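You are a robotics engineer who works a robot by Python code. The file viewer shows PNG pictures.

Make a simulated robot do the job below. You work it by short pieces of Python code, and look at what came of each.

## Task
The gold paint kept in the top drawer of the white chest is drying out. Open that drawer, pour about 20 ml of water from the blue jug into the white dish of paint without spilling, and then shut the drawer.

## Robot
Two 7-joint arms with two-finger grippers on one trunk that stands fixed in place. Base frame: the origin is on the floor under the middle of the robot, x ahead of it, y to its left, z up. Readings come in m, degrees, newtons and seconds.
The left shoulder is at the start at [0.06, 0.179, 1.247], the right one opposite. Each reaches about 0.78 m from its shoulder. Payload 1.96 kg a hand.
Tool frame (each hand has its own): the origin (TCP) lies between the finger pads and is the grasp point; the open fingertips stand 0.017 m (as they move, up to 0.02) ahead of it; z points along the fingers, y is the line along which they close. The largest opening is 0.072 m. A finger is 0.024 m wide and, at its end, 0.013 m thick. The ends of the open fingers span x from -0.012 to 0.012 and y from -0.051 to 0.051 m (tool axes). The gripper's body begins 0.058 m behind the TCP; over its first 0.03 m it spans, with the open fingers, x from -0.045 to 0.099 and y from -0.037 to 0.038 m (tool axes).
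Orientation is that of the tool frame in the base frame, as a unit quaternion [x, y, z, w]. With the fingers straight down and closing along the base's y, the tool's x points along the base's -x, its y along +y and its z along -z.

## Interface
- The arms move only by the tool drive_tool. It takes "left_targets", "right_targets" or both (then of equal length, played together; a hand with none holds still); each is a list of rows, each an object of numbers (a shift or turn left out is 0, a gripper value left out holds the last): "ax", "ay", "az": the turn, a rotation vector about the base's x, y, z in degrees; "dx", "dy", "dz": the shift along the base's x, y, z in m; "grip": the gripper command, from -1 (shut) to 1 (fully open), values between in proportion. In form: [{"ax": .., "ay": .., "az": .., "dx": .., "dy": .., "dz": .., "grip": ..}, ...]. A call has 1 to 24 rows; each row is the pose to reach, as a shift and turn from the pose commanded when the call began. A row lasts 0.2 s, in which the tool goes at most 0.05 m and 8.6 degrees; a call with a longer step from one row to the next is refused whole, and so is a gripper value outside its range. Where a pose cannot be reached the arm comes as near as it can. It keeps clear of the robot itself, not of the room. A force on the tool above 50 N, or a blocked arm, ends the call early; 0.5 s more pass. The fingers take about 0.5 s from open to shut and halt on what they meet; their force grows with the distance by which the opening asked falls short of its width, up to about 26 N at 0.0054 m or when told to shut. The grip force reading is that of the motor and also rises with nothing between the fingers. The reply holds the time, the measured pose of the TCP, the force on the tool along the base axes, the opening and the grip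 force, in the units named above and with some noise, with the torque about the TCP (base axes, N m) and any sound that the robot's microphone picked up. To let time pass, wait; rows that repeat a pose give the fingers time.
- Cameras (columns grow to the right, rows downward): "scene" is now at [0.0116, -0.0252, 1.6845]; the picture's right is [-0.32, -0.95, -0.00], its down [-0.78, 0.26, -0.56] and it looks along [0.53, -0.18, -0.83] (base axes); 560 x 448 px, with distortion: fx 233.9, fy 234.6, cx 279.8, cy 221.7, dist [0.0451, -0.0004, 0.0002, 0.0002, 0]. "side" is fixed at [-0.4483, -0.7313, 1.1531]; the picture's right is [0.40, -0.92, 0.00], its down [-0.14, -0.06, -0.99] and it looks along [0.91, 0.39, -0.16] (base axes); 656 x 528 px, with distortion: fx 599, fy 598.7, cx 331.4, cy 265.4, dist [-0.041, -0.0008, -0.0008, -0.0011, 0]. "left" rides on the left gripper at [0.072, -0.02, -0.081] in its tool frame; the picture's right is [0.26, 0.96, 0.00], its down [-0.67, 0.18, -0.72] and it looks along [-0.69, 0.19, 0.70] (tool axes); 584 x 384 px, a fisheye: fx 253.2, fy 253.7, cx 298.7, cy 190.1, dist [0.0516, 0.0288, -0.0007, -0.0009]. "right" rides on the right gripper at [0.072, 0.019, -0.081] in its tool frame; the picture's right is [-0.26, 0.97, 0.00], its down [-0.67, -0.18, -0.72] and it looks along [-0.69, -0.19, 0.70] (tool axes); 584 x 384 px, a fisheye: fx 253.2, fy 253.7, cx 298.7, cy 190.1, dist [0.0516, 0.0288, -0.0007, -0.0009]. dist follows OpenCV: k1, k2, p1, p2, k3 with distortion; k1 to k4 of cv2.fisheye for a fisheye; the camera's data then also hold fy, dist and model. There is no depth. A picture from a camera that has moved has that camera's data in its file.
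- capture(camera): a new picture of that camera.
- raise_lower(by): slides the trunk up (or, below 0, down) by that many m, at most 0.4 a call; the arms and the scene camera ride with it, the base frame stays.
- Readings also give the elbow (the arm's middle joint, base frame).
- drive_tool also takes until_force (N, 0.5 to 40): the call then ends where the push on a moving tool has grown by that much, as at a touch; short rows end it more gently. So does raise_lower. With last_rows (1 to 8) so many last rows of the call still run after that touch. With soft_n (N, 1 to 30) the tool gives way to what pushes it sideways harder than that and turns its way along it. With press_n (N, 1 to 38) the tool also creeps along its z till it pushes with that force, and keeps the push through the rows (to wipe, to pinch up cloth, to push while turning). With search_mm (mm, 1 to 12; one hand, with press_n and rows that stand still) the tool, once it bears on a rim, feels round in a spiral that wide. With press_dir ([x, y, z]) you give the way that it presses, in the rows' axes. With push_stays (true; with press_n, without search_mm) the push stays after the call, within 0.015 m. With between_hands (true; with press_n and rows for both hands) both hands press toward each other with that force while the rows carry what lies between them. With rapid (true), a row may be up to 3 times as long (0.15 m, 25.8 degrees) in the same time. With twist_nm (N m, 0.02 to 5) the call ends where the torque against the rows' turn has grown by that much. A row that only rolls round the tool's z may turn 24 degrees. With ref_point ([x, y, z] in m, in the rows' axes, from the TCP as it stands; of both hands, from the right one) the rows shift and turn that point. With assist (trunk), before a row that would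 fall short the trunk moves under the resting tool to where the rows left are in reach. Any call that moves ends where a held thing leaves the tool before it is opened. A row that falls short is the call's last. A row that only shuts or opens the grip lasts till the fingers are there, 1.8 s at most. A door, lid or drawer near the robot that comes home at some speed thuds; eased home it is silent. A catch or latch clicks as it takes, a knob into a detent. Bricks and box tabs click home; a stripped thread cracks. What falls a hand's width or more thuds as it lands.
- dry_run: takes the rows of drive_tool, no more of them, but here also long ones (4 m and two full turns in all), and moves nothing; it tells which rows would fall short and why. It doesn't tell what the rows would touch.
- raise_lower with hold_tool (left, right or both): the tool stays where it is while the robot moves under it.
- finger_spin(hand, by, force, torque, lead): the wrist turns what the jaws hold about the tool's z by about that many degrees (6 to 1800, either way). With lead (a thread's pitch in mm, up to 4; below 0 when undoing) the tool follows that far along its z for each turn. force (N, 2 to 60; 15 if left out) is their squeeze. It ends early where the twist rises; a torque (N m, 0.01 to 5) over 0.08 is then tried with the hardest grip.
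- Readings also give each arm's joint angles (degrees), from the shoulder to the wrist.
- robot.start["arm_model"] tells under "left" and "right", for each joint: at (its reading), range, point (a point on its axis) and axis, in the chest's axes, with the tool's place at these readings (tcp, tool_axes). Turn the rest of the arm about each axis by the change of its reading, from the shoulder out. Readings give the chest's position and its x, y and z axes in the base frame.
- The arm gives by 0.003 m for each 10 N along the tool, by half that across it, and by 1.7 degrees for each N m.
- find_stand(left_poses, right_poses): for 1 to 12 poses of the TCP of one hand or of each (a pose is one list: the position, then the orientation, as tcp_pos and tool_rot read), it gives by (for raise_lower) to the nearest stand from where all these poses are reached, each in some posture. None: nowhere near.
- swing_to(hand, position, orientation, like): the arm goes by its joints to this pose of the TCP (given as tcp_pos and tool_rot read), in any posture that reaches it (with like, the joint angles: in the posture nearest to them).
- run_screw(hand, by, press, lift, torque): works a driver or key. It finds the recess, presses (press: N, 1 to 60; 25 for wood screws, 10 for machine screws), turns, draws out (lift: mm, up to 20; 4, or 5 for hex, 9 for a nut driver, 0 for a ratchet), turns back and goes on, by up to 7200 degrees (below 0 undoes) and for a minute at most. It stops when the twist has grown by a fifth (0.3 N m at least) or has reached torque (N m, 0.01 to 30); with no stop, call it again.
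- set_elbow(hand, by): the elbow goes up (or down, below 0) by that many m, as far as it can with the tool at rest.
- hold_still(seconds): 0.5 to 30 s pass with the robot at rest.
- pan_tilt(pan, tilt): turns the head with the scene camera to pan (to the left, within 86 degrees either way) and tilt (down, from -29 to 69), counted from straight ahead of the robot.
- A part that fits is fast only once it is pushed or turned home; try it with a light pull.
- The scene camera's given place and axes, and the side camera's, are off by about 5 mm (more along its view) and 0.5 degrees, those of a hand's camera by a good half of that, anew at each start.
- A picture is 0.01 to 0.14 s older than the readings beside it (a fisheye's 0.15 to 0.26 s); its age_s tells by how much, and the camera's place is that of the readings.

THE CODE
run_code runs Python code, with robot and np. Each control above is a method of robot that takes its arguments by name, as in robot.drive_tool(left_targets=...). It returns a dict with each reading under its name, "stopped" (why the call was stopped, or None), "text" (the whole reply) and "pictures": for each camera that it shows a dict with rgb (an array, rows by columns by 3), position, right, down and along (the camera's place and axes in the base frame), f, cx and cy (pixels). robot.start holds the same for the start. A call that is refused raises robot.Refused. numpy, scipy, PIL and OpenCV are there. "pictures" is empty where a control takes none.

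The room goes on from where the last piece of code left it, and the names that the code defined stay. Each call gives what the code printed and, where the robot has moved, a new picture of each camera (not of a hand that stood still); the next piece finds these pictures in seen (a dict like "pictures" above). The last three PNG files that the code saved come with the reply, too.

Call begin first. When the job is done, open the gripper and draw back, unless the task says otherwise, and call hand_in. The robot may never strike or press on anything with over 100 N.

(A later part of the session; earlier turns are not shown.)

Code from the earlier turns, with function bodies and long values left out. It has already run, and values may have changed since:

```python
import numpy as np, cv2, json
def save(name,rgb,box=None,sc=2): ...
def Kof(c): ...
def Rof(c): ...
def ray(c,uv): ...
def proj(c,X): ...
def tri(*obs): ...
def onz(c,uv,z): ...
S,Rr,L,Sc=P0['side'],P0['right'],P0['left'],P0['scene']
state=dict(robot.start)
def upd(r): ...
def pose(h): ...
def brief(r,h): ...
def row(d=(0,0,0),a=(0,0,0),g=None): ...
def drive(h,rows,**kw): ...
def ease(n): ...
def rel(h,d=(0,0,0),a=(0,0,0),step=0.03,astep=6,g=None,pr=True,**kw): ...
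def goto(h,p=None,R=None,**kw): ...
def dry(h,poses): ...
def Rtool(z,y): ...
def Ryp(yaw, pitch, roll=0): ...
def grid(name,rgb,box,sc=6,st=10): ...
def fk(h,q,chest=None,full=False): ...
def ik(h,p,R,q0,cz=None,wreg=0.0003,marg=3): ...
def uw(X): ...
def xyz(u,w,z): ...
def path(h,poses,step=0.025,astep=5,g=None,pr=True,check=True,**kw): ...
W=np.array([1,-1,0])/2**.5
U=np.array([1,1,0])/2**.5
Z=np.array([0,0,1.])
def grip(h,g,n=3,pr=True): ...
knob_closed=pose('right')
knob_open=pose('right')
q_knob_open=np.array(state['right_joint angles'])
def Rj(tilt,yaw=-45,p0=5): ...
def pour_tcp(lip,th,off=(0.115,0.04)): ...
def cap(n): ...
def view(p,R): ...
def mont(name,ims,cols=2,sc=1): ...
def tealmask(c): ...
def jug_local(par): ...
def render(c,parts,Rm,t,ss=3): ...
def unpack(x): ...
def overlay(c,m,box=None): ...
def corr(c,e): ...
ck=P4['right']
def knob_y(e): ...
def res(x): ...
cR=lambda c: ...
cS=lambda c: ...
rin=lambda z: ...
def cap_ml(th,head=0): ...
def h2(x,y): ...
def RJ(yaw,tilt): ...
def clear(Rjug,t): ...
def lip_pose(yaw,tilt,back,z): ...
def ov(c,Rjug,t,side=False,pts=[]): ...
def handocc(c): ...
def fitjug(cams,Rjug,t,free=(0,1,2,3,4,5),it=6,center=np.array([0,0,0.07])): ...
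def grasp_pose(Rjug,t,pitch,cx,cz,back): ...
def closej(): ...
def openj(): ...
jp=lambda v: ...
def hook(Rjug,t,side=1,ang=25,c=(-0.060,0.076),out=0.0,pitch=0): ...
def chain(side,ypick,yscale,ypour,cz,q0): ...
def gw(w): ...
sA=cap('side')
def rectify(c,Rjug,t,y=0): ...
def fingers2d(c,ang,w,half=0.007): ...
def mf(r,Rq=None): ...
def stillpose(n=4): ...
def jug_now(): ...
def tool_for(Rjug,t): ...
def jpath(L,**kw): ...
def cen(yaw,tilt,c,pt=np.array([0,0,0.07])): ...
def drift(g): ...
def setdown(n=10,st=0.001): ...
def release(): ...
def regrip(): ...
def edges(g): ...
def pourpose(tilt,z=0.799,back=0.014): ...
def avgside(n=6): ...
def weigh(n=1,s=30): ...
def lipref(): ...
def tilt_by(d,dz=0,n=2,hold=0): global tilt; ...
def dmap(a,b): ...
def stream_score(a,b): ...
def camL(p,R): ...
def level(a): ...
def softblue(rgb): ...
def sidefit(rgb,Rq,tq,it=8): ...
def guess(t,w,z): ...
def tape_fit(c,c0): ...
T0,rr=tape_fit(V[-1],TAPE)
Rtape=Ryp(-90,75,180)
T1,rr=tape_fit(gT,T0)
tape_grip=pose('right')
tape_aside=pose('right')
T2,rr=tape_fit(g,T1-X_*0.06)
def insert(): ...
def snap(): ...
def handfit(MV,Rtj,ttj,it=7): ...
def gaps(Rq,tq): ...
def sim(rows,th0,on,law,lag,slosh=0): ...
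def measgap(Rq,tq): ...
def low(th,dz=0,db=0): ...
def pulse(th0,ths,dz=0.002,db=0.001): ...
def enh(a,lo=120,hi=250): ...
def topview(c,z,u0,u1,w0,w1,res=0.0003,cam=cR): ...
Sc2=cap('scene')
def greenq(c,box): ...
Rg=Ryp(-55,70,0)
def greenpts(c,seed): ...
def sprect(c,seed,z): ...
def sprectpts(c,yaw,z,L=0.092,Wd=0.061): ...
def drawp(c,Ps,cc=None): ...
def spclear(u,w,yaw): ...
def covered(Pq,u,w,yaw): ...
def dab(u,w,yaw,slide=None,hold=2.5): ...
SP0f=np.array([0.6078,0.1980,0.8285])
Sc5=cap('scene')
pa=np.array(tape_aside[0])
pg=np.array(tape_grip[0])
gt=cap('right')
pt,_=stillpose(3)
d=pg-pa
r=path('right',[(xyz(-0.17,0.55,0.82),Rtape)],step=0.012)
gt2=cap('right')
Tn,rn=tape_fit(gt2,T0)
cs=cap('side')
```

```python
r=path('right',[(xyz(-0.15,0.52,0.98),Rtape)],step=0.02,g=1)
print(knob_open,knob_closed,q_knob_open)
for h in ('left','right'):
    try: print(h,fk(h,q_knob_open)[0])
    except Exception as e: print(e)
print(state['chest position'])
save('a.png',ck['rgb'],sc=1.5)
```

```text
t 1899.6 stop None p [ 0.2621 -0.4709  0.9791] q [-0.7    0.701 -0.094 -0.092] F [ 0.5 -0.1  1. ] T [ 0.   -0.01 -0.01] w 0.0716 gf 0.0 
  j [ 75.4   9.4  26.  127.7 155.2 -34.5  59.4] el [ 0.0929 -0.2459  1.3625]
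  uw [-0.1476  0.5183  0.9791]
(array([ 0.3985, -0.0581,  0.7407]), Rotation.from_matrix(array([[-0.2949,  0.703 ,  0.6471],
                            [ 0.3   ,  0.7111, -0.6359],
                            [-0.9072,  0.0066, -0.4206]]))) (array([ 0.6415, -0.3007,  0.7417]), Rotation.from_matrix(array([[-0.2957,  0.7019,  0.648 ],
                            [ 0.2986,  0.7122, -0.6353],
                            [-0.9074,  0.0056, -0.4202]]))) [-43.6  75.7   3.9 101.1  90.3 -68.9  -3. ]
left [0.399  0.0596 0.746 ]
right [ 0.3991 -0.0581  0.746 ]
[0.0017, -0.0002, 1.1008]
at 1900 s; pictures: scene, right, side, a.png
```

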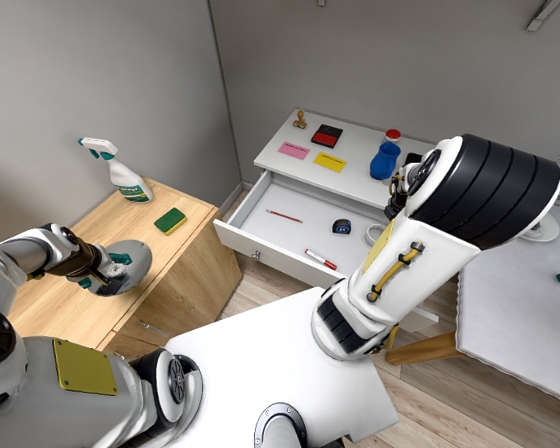

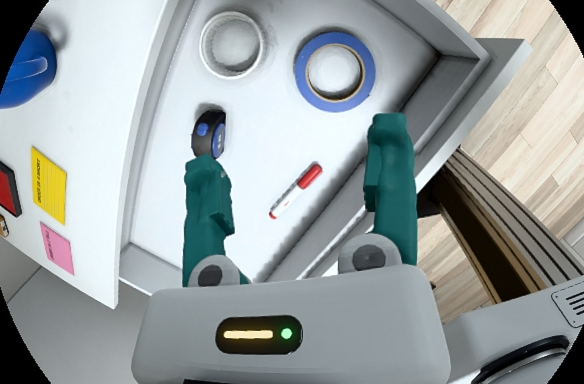

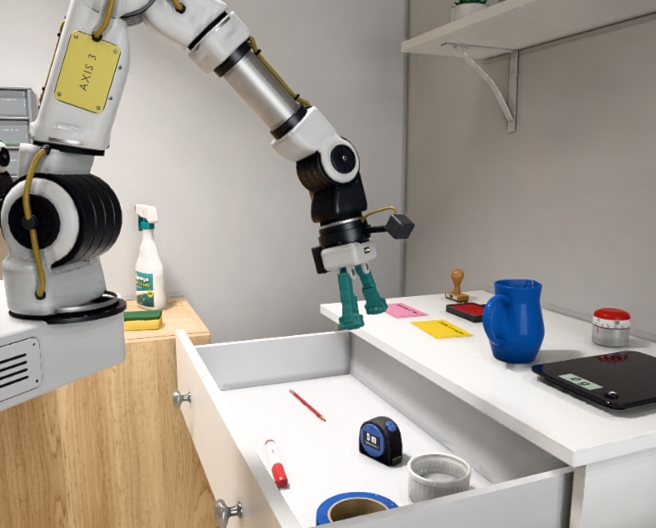

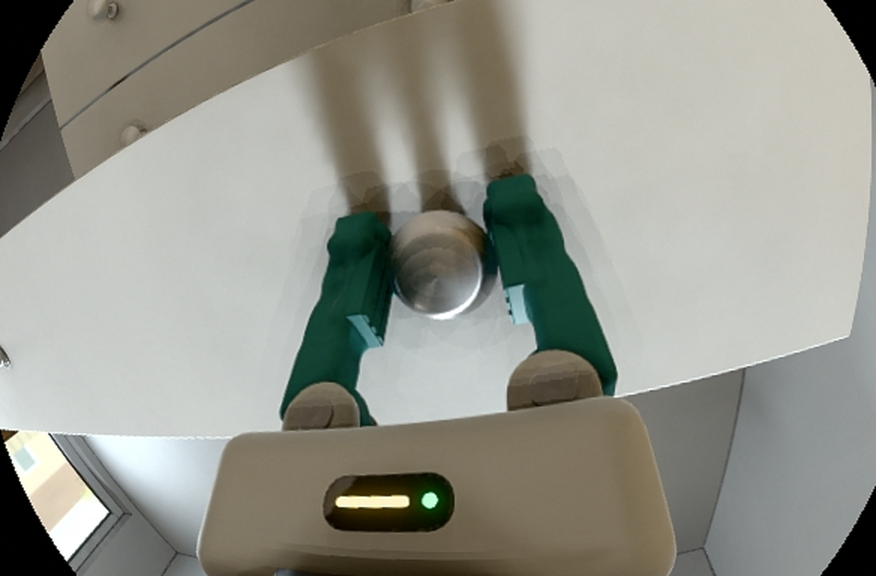

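```python
Rk=Ryp(-45,25,0)
WP=[(xyz(0.0,0.48,1.0),Ryp(-45,72,180)),(xyz(0.10,0.45,1.0),Ryp(-45,65,90)),(xyz(0.2,0.39,0.97),Ryp(-45,50,0)),(xyz(0.241,0.29,0.88),Ryp(-45,35,0)),(xyz(0.241,0.278,0.80),Ryp(-45,27,0)),(xyz(0.241,0.278,0.762),Rk)]
dry('right',WP+[(knob_open[0],Rk),(knob_closed[0]+W*0.005,Rk)])
q=np.array(state['right_joint angles'])
for p,R in WP+[(knob_open[0],Rk)]:
    q,e1,e2=ik('right',p,R,q); _,_,pts=fk('right',q,full=True); print(np.round(q),round(e1,4),round(e2,2),'elbow',uw(pts[3]),'wrist',uw(pts[5]))
```

```text
right hand would fall short: row 3, 4, 5, 6, 7, 8 (row 3: joint 7 at its end (1 is at the shoulder); short by 0.043 m and 98.0 degrees; another posture of the arm reaches the last pose; with assist the robot looks for a place from which the rows are in reach)
[-23.  -5. -49. 138. 161. -30.  34.] 0.0 0.0 elbow [-0.0931  0.1915  1.3724] wrist [0.     0.4218 1.1788]
[-35.  -1. -38. 137. 144. -30. -19.] 0.0 0.0 elbow [-0.064   0.1923  1.3718] wrist [0.1    0.3705 1.1704]
[-49.  15. -25. 132. 118. -36. -57.] 0.0 0.0 elbow [0.0187 0.175  1.3538] wrist [0.2    0.2692 1.114 ]
[-69.  44. -18. 122. 117. -48. -24.] 0.0 0.0 elbow [0.1145 0.0935 1.2732] wrist [0.241  0.136  0.9879]
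[-72.  65. -16. 110. 118. -52. -13.] 0.0 0.0 elbow [0.1526 0.059  1.1833] wrist [0.241  0.1105 0.8854]
[-72.  74. -15. 103. 119. -53. -11.] 0.0 0.0 elbow [0.1613 0.0549 1.1417] wrist [0.241  0.1076 0.8415]
[-68.  80. -19. 100. 115. -48.  -9.] 0.0 0.0 elbow [0.1711 0.0715 1.1166] wrist [0.2407 0.1525 0.8202]
at 1900 s; pictures: scene, side
```

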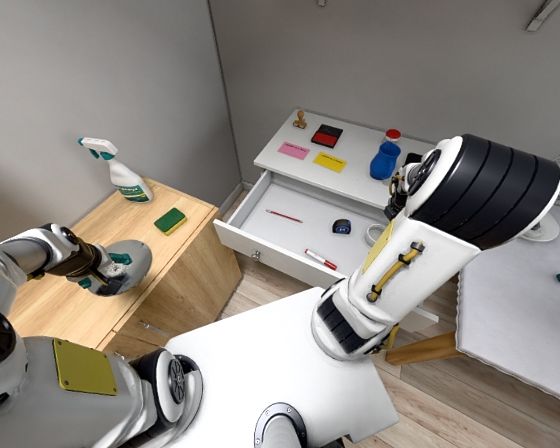

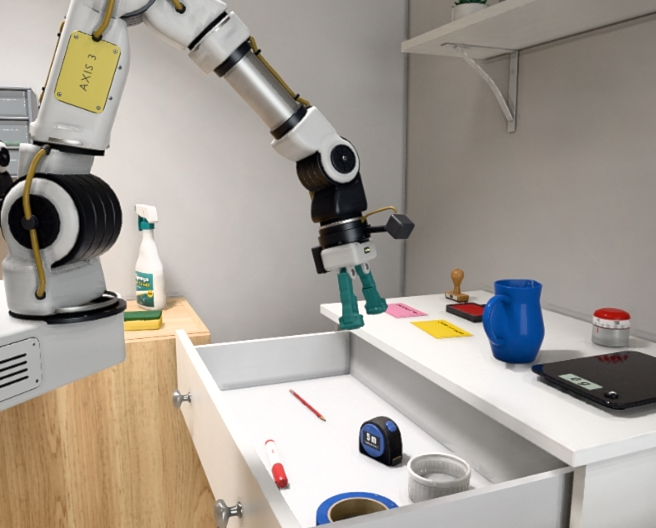

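```python
r=path('right',[(xyz(0.02,0.54,0.97),Ryp(-45,72,180)),(xyz(0.12,0.52,0.97),Ryp(-45,65,90))],step=0.02,astep=5)
assert r is not None
r=path('right',[(xyz(0.2,0.44,0.96),Ryp(-45,50,0))],step=0.02,astep=5)
assert r is not None
dry('right',WP[3:]+[(knob_open[0],Rk),(knob_closed[0]+W*0.005,Rk)])
```

```text
t 1906.9 stop None p [ 0.4515 -0.2856  0.9706] q [0.901 0.376 0.082 0.202] F [ 0.5  0.6 -1.1] T [ 0.   -0.01 -0.01] w 0.0716 gf 0.1 
  j [ 52.8  22.1  48.5 123.5 118.3 -35.3  -4.3] el [ 0.1567 -0.2615  1.3472]
  uw [0.1173 0.5212 0.9706]
t 1911.0 stop None p [ 0.4526 -0.1694  0.9617] q [ 0.362  0.869 -0.13   0.313] F [-0.2  0.   0.7] T [-0.02  0.02  0.  ] w 0.0716 gf 0.2 
  j [ 30.6  28.5  51.7 127.8  92.3 -54.6 -51.1] el [ 0.1989 -0.2287  1.3308]
  uw [0.2003 0.4398 0.9617]
every row is in reach
at 1911 s; pictures: scene, right, side
```

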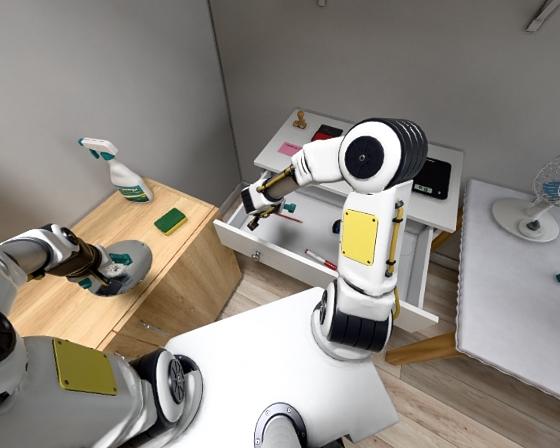

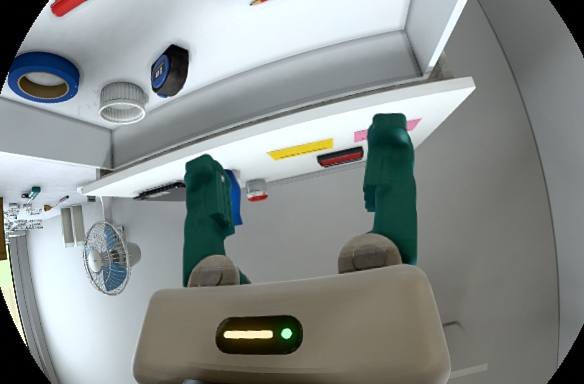

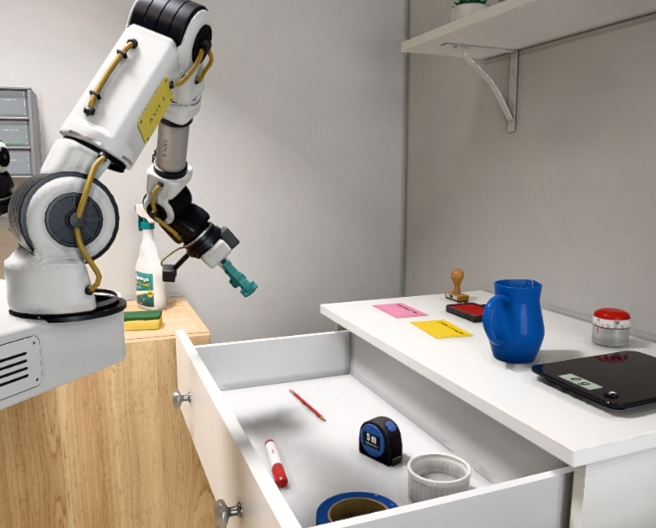

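```python
r=path('right',[(xyz(0.235,0.31,0.92),Ryp(-45,38,0)),(xyz(0.241,0.285,0.86),Ryp(-45,33,0)),(xyz(0.241,0.278,0.80),Ryp(-45,27,0)),(xyz(0.241,0.278,0.762),Rk)],step=0.015,astep=4,g=gw(0.06))
robot.hold_still(seconds=0.5); gk=cap('right')
save('a.png',drawp(gk,[np.array([knob_open[0]+0.016*(U*np.cos(t)+Z*np.sin(t)) for t in np.linspace(0,6.28,60)])],cR(gk)),sc=2)
```

```text
t 1916.0 stop None p [ 0.3673 -0.0255  0.7602] q [ 0.325  0.779 -0.206  0.496] F [ 0.2 -0.8 -0.7] T [0.01 0.03 0.  ] w 0.0593 gf 0.0 
  j [-24.7  81.   29.4 102.2  76.4 -93.6  -5.2] el [ 0.2978 -0.0484  1.1153]
  uw [0.2417 0.2778 0.7602]
at 1917 s; pictures: scene, right, side, a.png
```

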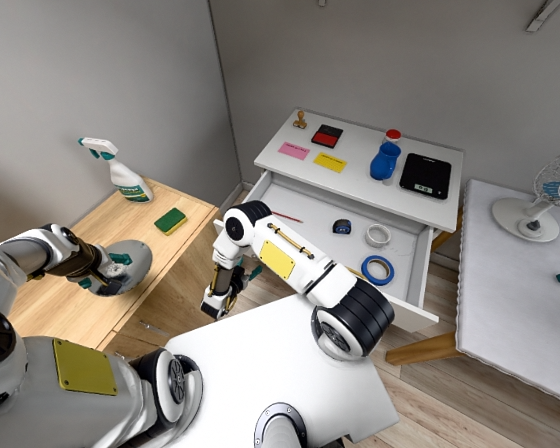

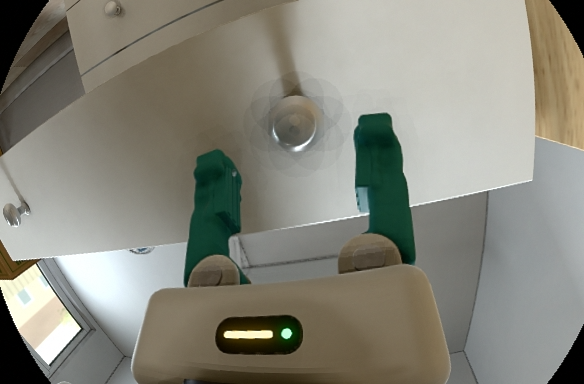

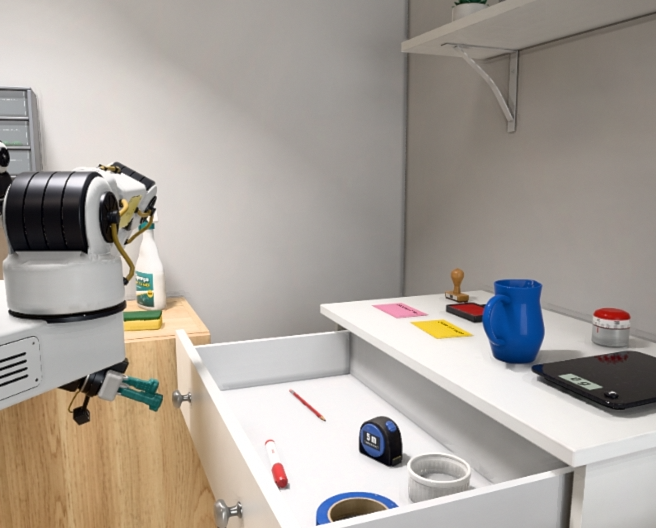

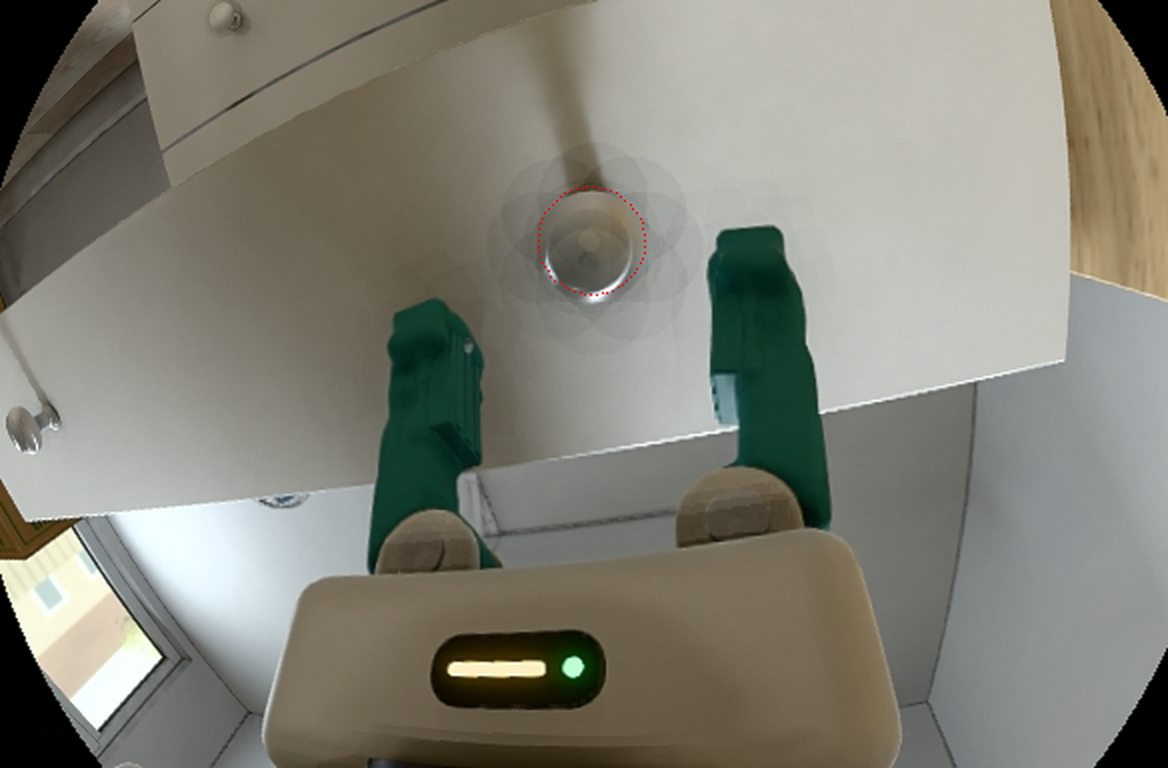

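```python
r=goto('right',knob_open[0]-W*0.012+Z*0.006,Rk,step=0.008,pr=False)
pt,_=stillpose(3); d=knob_open[0]-pt; print(d)
r=drive('right',[row(d*k/6) for k in range(1,7)],until_force=3); brief(r,'right')
r=drive('right',[row(g=gw(w)) for w in (0.05,0.042,0.036,0.030,0.024,0.024,0.024)]); brief(r,'right')
assert r['right_width']>0.025
r=upd(robot.hold_still(seconds=1)); print(r['right_mean force'])
D=knob_closed[0]-knob_open[0]; Dn=np.linalg.norm(D); e=D/Dn; print(Dn,uw(e))
for i in range(4):
    r=drive('right',[row(e*(Dn-0.015)/4*t) for t in ease(24)]); F=np.array(r['right_ft_force'])
    print(i,uw(r['right_tcp_pos']),uw(F),r['stopped'],r['right_width'],[l for l in r['text'].split('\n') if 'sound' in l.lower() or 'micro' in l.lower() or 'short' in l.lower()])
    if r['stopped'] or np.linalg.norm(F)>12: break
```

```text
[ 0.0097 -0.0094 -0.0059]
t 1921.1 stop None p [ 0.3993 -0.0593  0.7407] q [ 0.322  0.777 -0.205  0.5  ] F [ 0.5 -0.5  0.5] T [ 0.01 -0.04  0.  ] w 0.0593 gf 0.0 
  j [-21.5  82.4  24.3 100.   71.4 -88.7  -6.2] el [ 0.3081 -0.0656  1.1074]
t 1923.3 stop None p [ 0.3994 -0.0594  0.7403] q [ 0.321  0.778 -0.207  0.499] F [1.2 0.5 0.4] T [ 0.    0.01 -0.05] w 0.031 gf 24.9 
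  j [-21.5  82.4  24.3 100.   71.5 -88.7  -6.5] el [ 0.3081 -0.0656  1.1074]
[1.89, 0.37, 0.14]
0.3433726255833449 [0.0008 1.     0.0029]
0 [0.2406 0.4039 0.74  ] [-1.2021 -4.5962  0.4   ] None 0.031 []
1 [0.2424 0.4854 0.7418] [ 0.3536 -4.0305  0.5   ] None 0.031 []
2 [0.2401 0.5685 0.74  ] [-0.2121 -4.5962 -0.2   ] None 0.031 []
3 [0.2408 0.6533 0.7401] [ 1.3435 -1.4849 -0.7   ] None 0.0305 []
at 1947 s; pictures: scene, right, side
```

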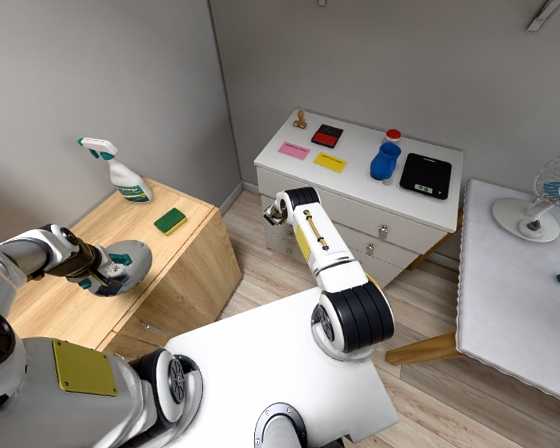

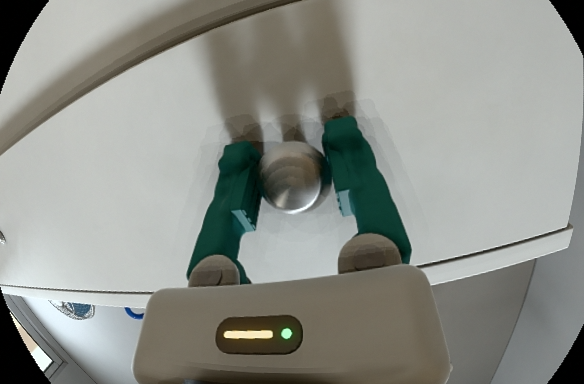

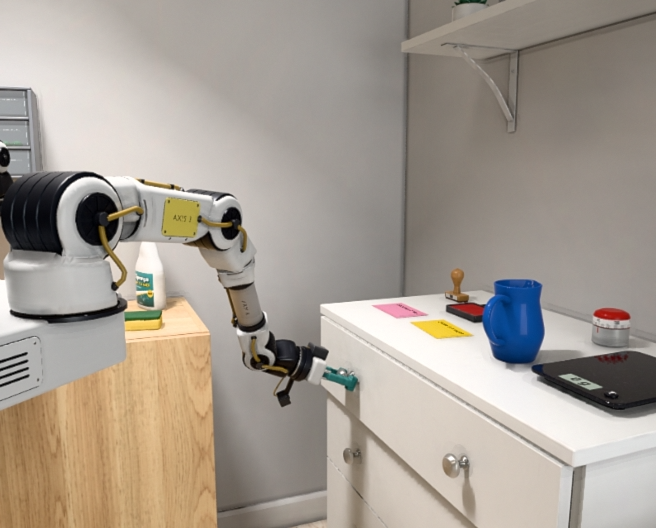

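```python
for i in range(24):
    r=drive('right',[row(e*0.00125*k) for k in (.5,1,1,1,1,1)]); F=uw(np.array(r['right_mean force'])); print(i,uw(r['right_tcp_pos']),F,r['stopped'],[l for l in r['text'].split('\n') if 'sound' in l.lower() or 'micro' in l.lower()])
    if F[1]<-7.5 or r['stopped'] or uw(r['right_tcp_pos'])[1]>0.676: break
```

```text
0 [0.2408 0.6534 0.7401] [ 1.3718 -1.3435 -2.05  ] None []
1 [0.2399 0.6561 0.741 ] [ 1.0182 -0.6081 -1.57  ] None []
2 [0.2403 0.6567 0.7407] [ 1.1879  0.5233 -1.34  ] None []
3 [0.2403 0.6571 0.7407] [ 2.0577  0.3041 -0.12  ] None []
4 [0.2418 0.6591 0.74  ] [2.0294 1.8173 0.41  ] None []
5 [0.2411 0.6606 0.7395] [ 2.3688  2.0294 -0.07  ] None []
6 [0.2408 0.6638 0.7403] [ 3.4153  3.4153 -0.35  ] None []
7 [0.2407 0.6645 0.741 ] [ 2.2557  3.6416 -0.66  ] None []
8 [0.242  0.6656 0.7403] [ 2.3122  3.9952 -0.68  ] None []
9 [0.242  0.666  0.7403] [ 1.591   2.4961 -0.11  ] None []
10 [0.24   0.6681 0.7413] [2.2415 1.393  0.24  ] None []
11 [0.2407 0.6671 0.741 ] [ 0.891  -1.1455 -0.18  ] None []
12 [0.2411 0.6682 0.7406] [ 0.396  -2.3759 -0.04  ] None []
13 [0.2411 0.6686 0.7405] [-0.9617 -4.8649  0.25  ] None []
14 [0.2406 0.6686 0.7405] [ 0.6505 -5.9397  0.02  ] None []
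15 [0.2406 0.6687 0.7404] [ 0.9617 -8.9944  0.35  ] None []
at 1974 s; pictures: scene, right, side
```

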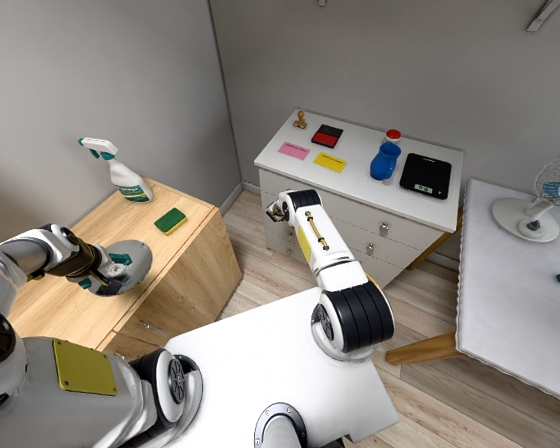

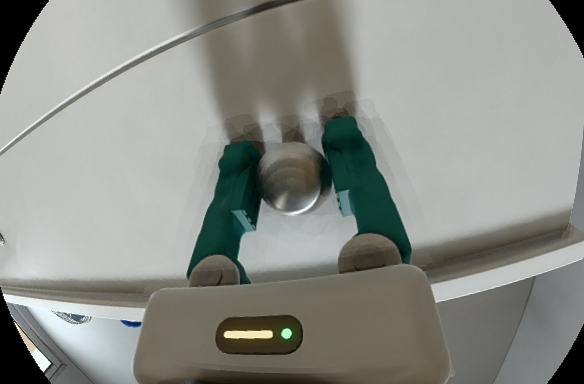

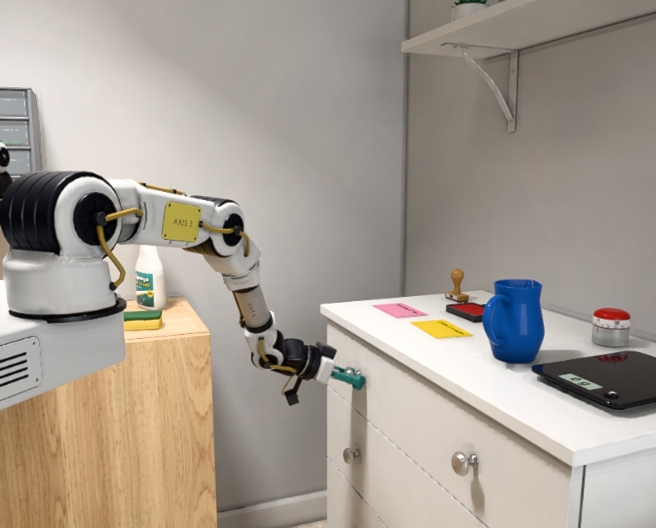

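```python
r=drive('right',[row(-e*0.0025*k) for k in (.5,1,1,1)]); print(uw(np.array(r['right_mean force'])))
r=drive('right',[row(g=g) for g in (0,0.3,0.6,1,1,1)]); brief(r,'right')
p,R=pose('right')
r=path('right',[(p-W*0.06+Z*0.015,Rk),(xyz(0.15,0.50,0.85),Ryp(-45,35,0)),(xyz(0.03,0.44,0.97),Ryp(-35,50,0))],step=0.015,g=1)
r=upd(robot.hold_still(seconds=3))
cs=cap('side'); sc_=cap('scene')
mont('a.png',[S['rgb'][180:528,100:656],cs['rgb'][180:528,100:656]],cols=1,sc=2)
print(state['left_width'],state['right_width'])
```

```text
[ 2.1496 -3.9457 -0.24  ]
t 1978.3 stop None p [ 0.6431 -0.3023  0.741 ] q [ 0.32   0.779 -0.207  0.498] F [ 0.6 -0.1 -0.9] T [ 0.01  0.   -0.01] w 0.0715 gf 0.0 
  j [  3.6  89.4   5.   59.8  57.6 -48.6 -31.7] el [ 0.3309 -0.192   1.0703]
NOT RUN right hand would fall short: row 3 (row 3: joint 4 at its end (1 is at the shoulder); short by 0.088 m and 9.0 degrees; the last pose is in reach with the trunk moved by -0.15 m; with assist the robot looks for a place from which the rows are in reach)
0.072 0.0715
at 1981 s; pictures: scene, right, side, a.png
```

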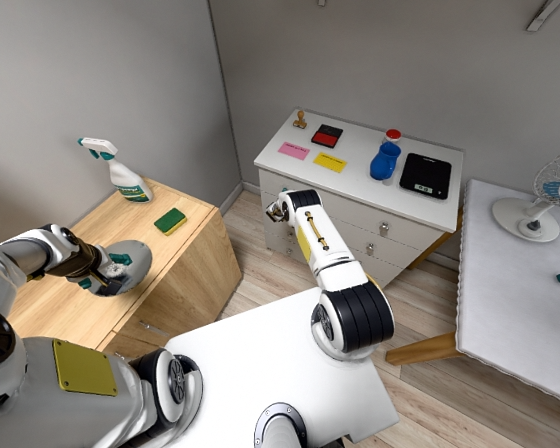

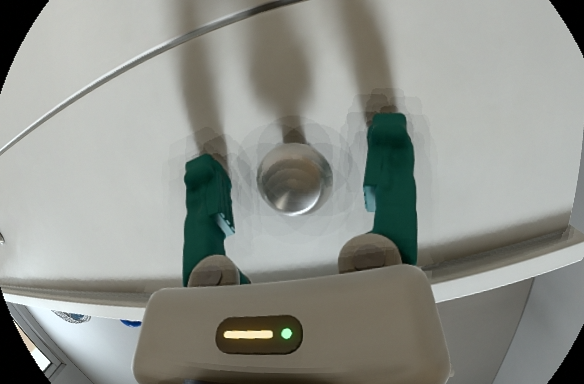

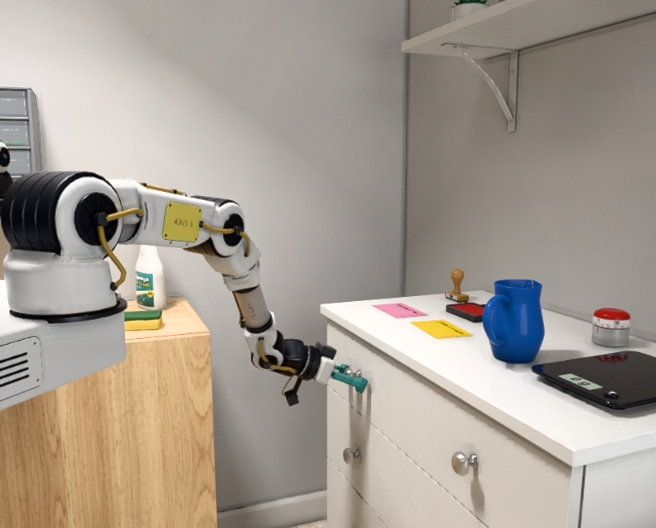

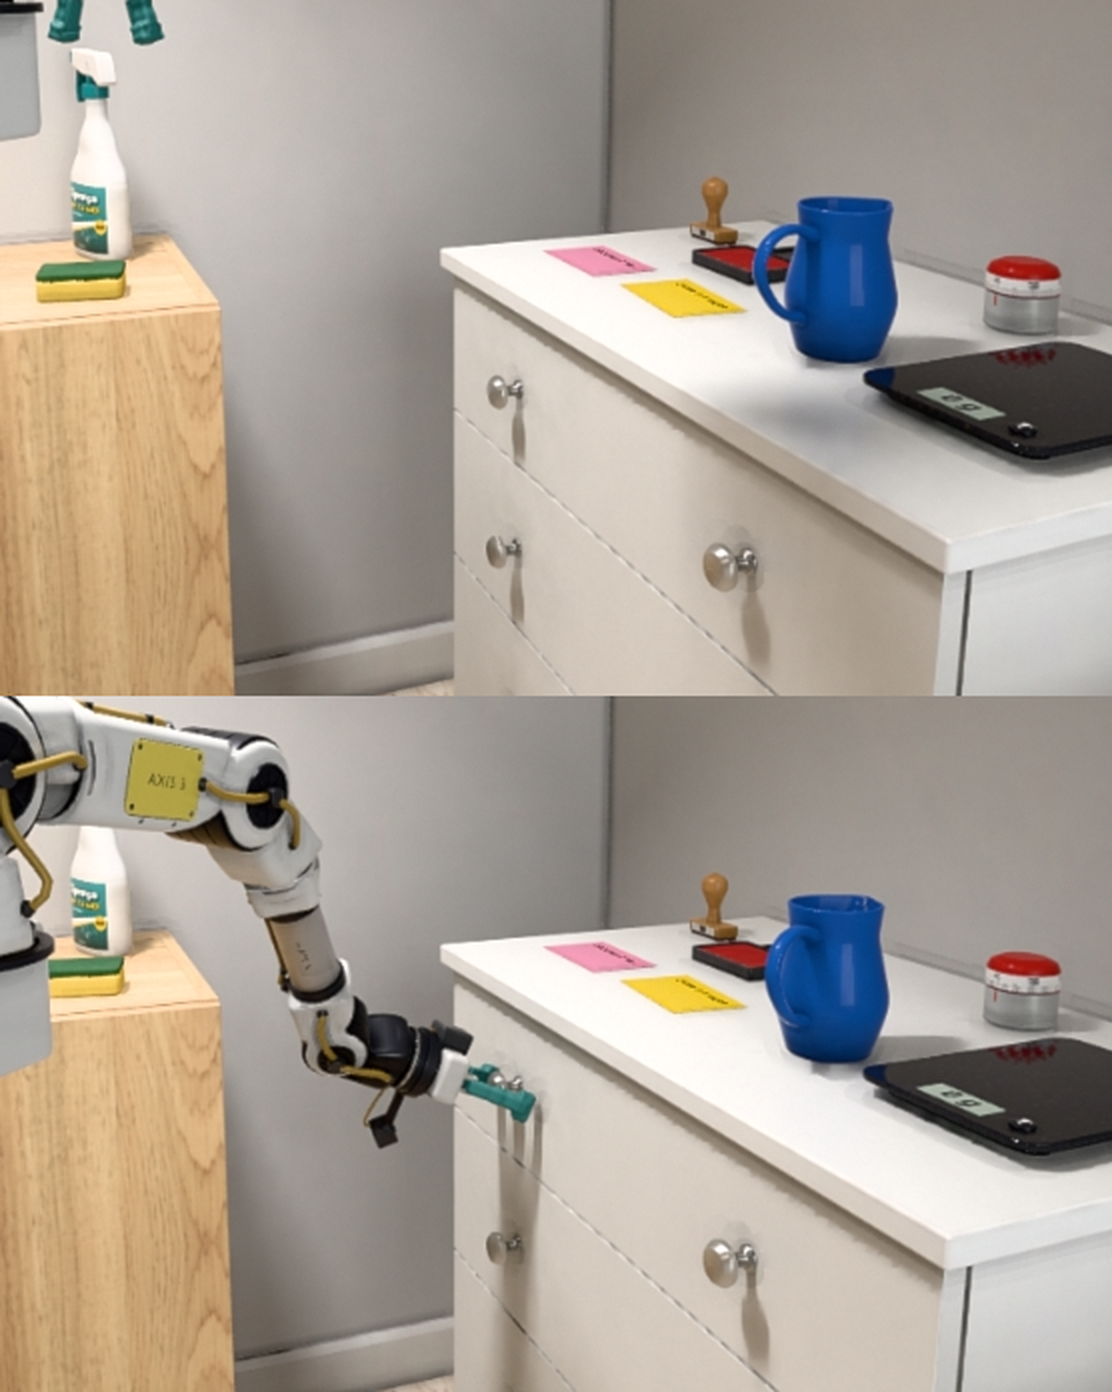

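```python
p,R=pose('right')
r=path('right',[(p-W*0.06+Z*0.015,Rk),(xyz(0.18,0.46,0.82),Ryp(-45,40,0))],step=0.015,g=1)
r=upd(robot.hold_still(seconds=3))
cs=cap('side')
mont('a.png',[S['rgb'][270:528,300:656],cs['rgb'][270:528,300:656]],cols=1,sc=2.5)
print(state['left_width'],state['right_width'],r['right_mean force'],r['left_mean force'])
```

```text
t 1985.3 stop None p [ 0.4535 -0.2002  0.82  ] q [ 0.351  0.836 -0.161  0.391] F [-0.3 -0.1  0.6] T [-0.02  0.01 -0.03] w 0.0715 gf 0.1 
  j [  0.7  52.   15.4 122.8  62.1 -57.1 -14.1] el [ 0.2919 -0.1742  1.2416]
  uw [0.1791 0.4622 0.82  ]
0.072 0.0715 [-0.11, 0.02, -0.05] [0.03, 0.04, 0.08]
at 1988 s; pictures: scene, right, side, a.png
```

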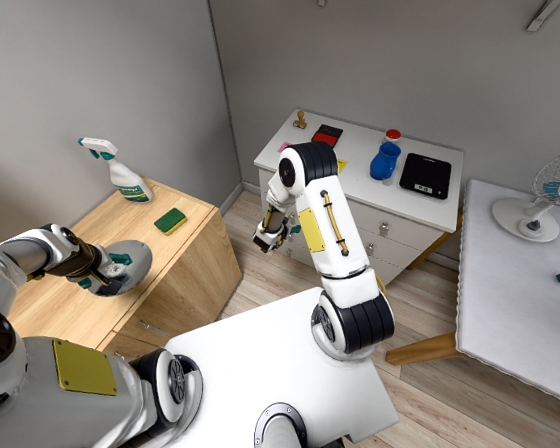

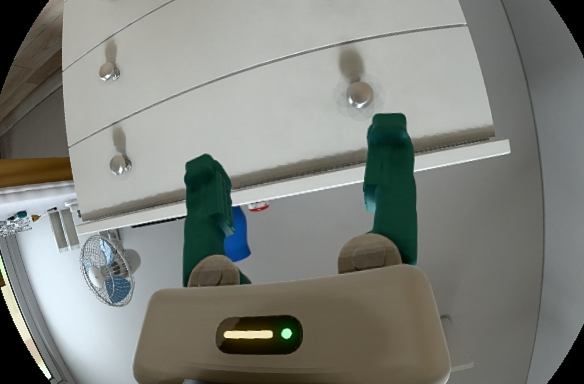

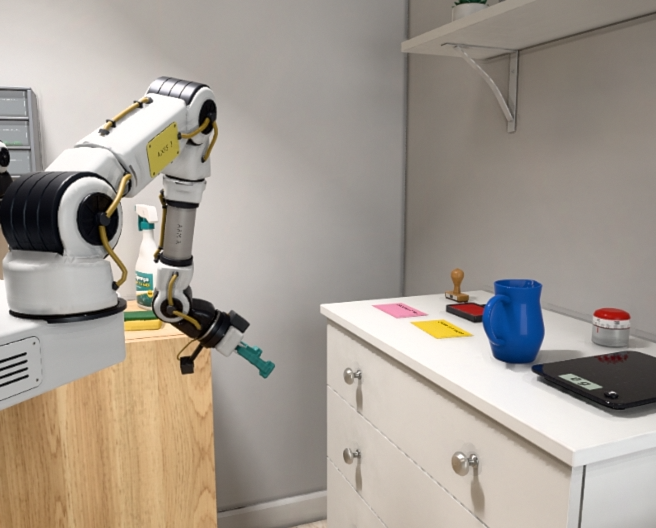

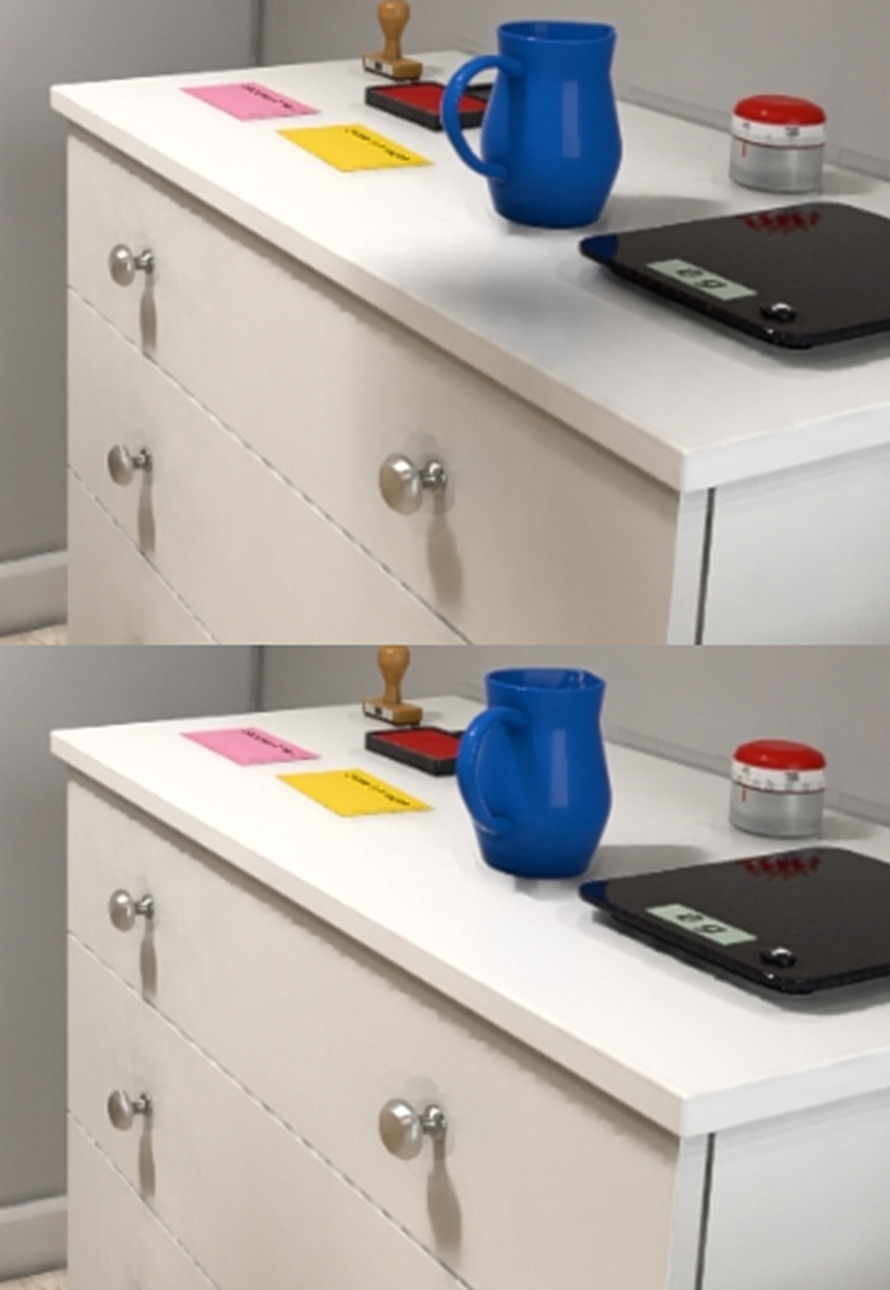

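Request:
hand_in()

```text
Handed in.
```

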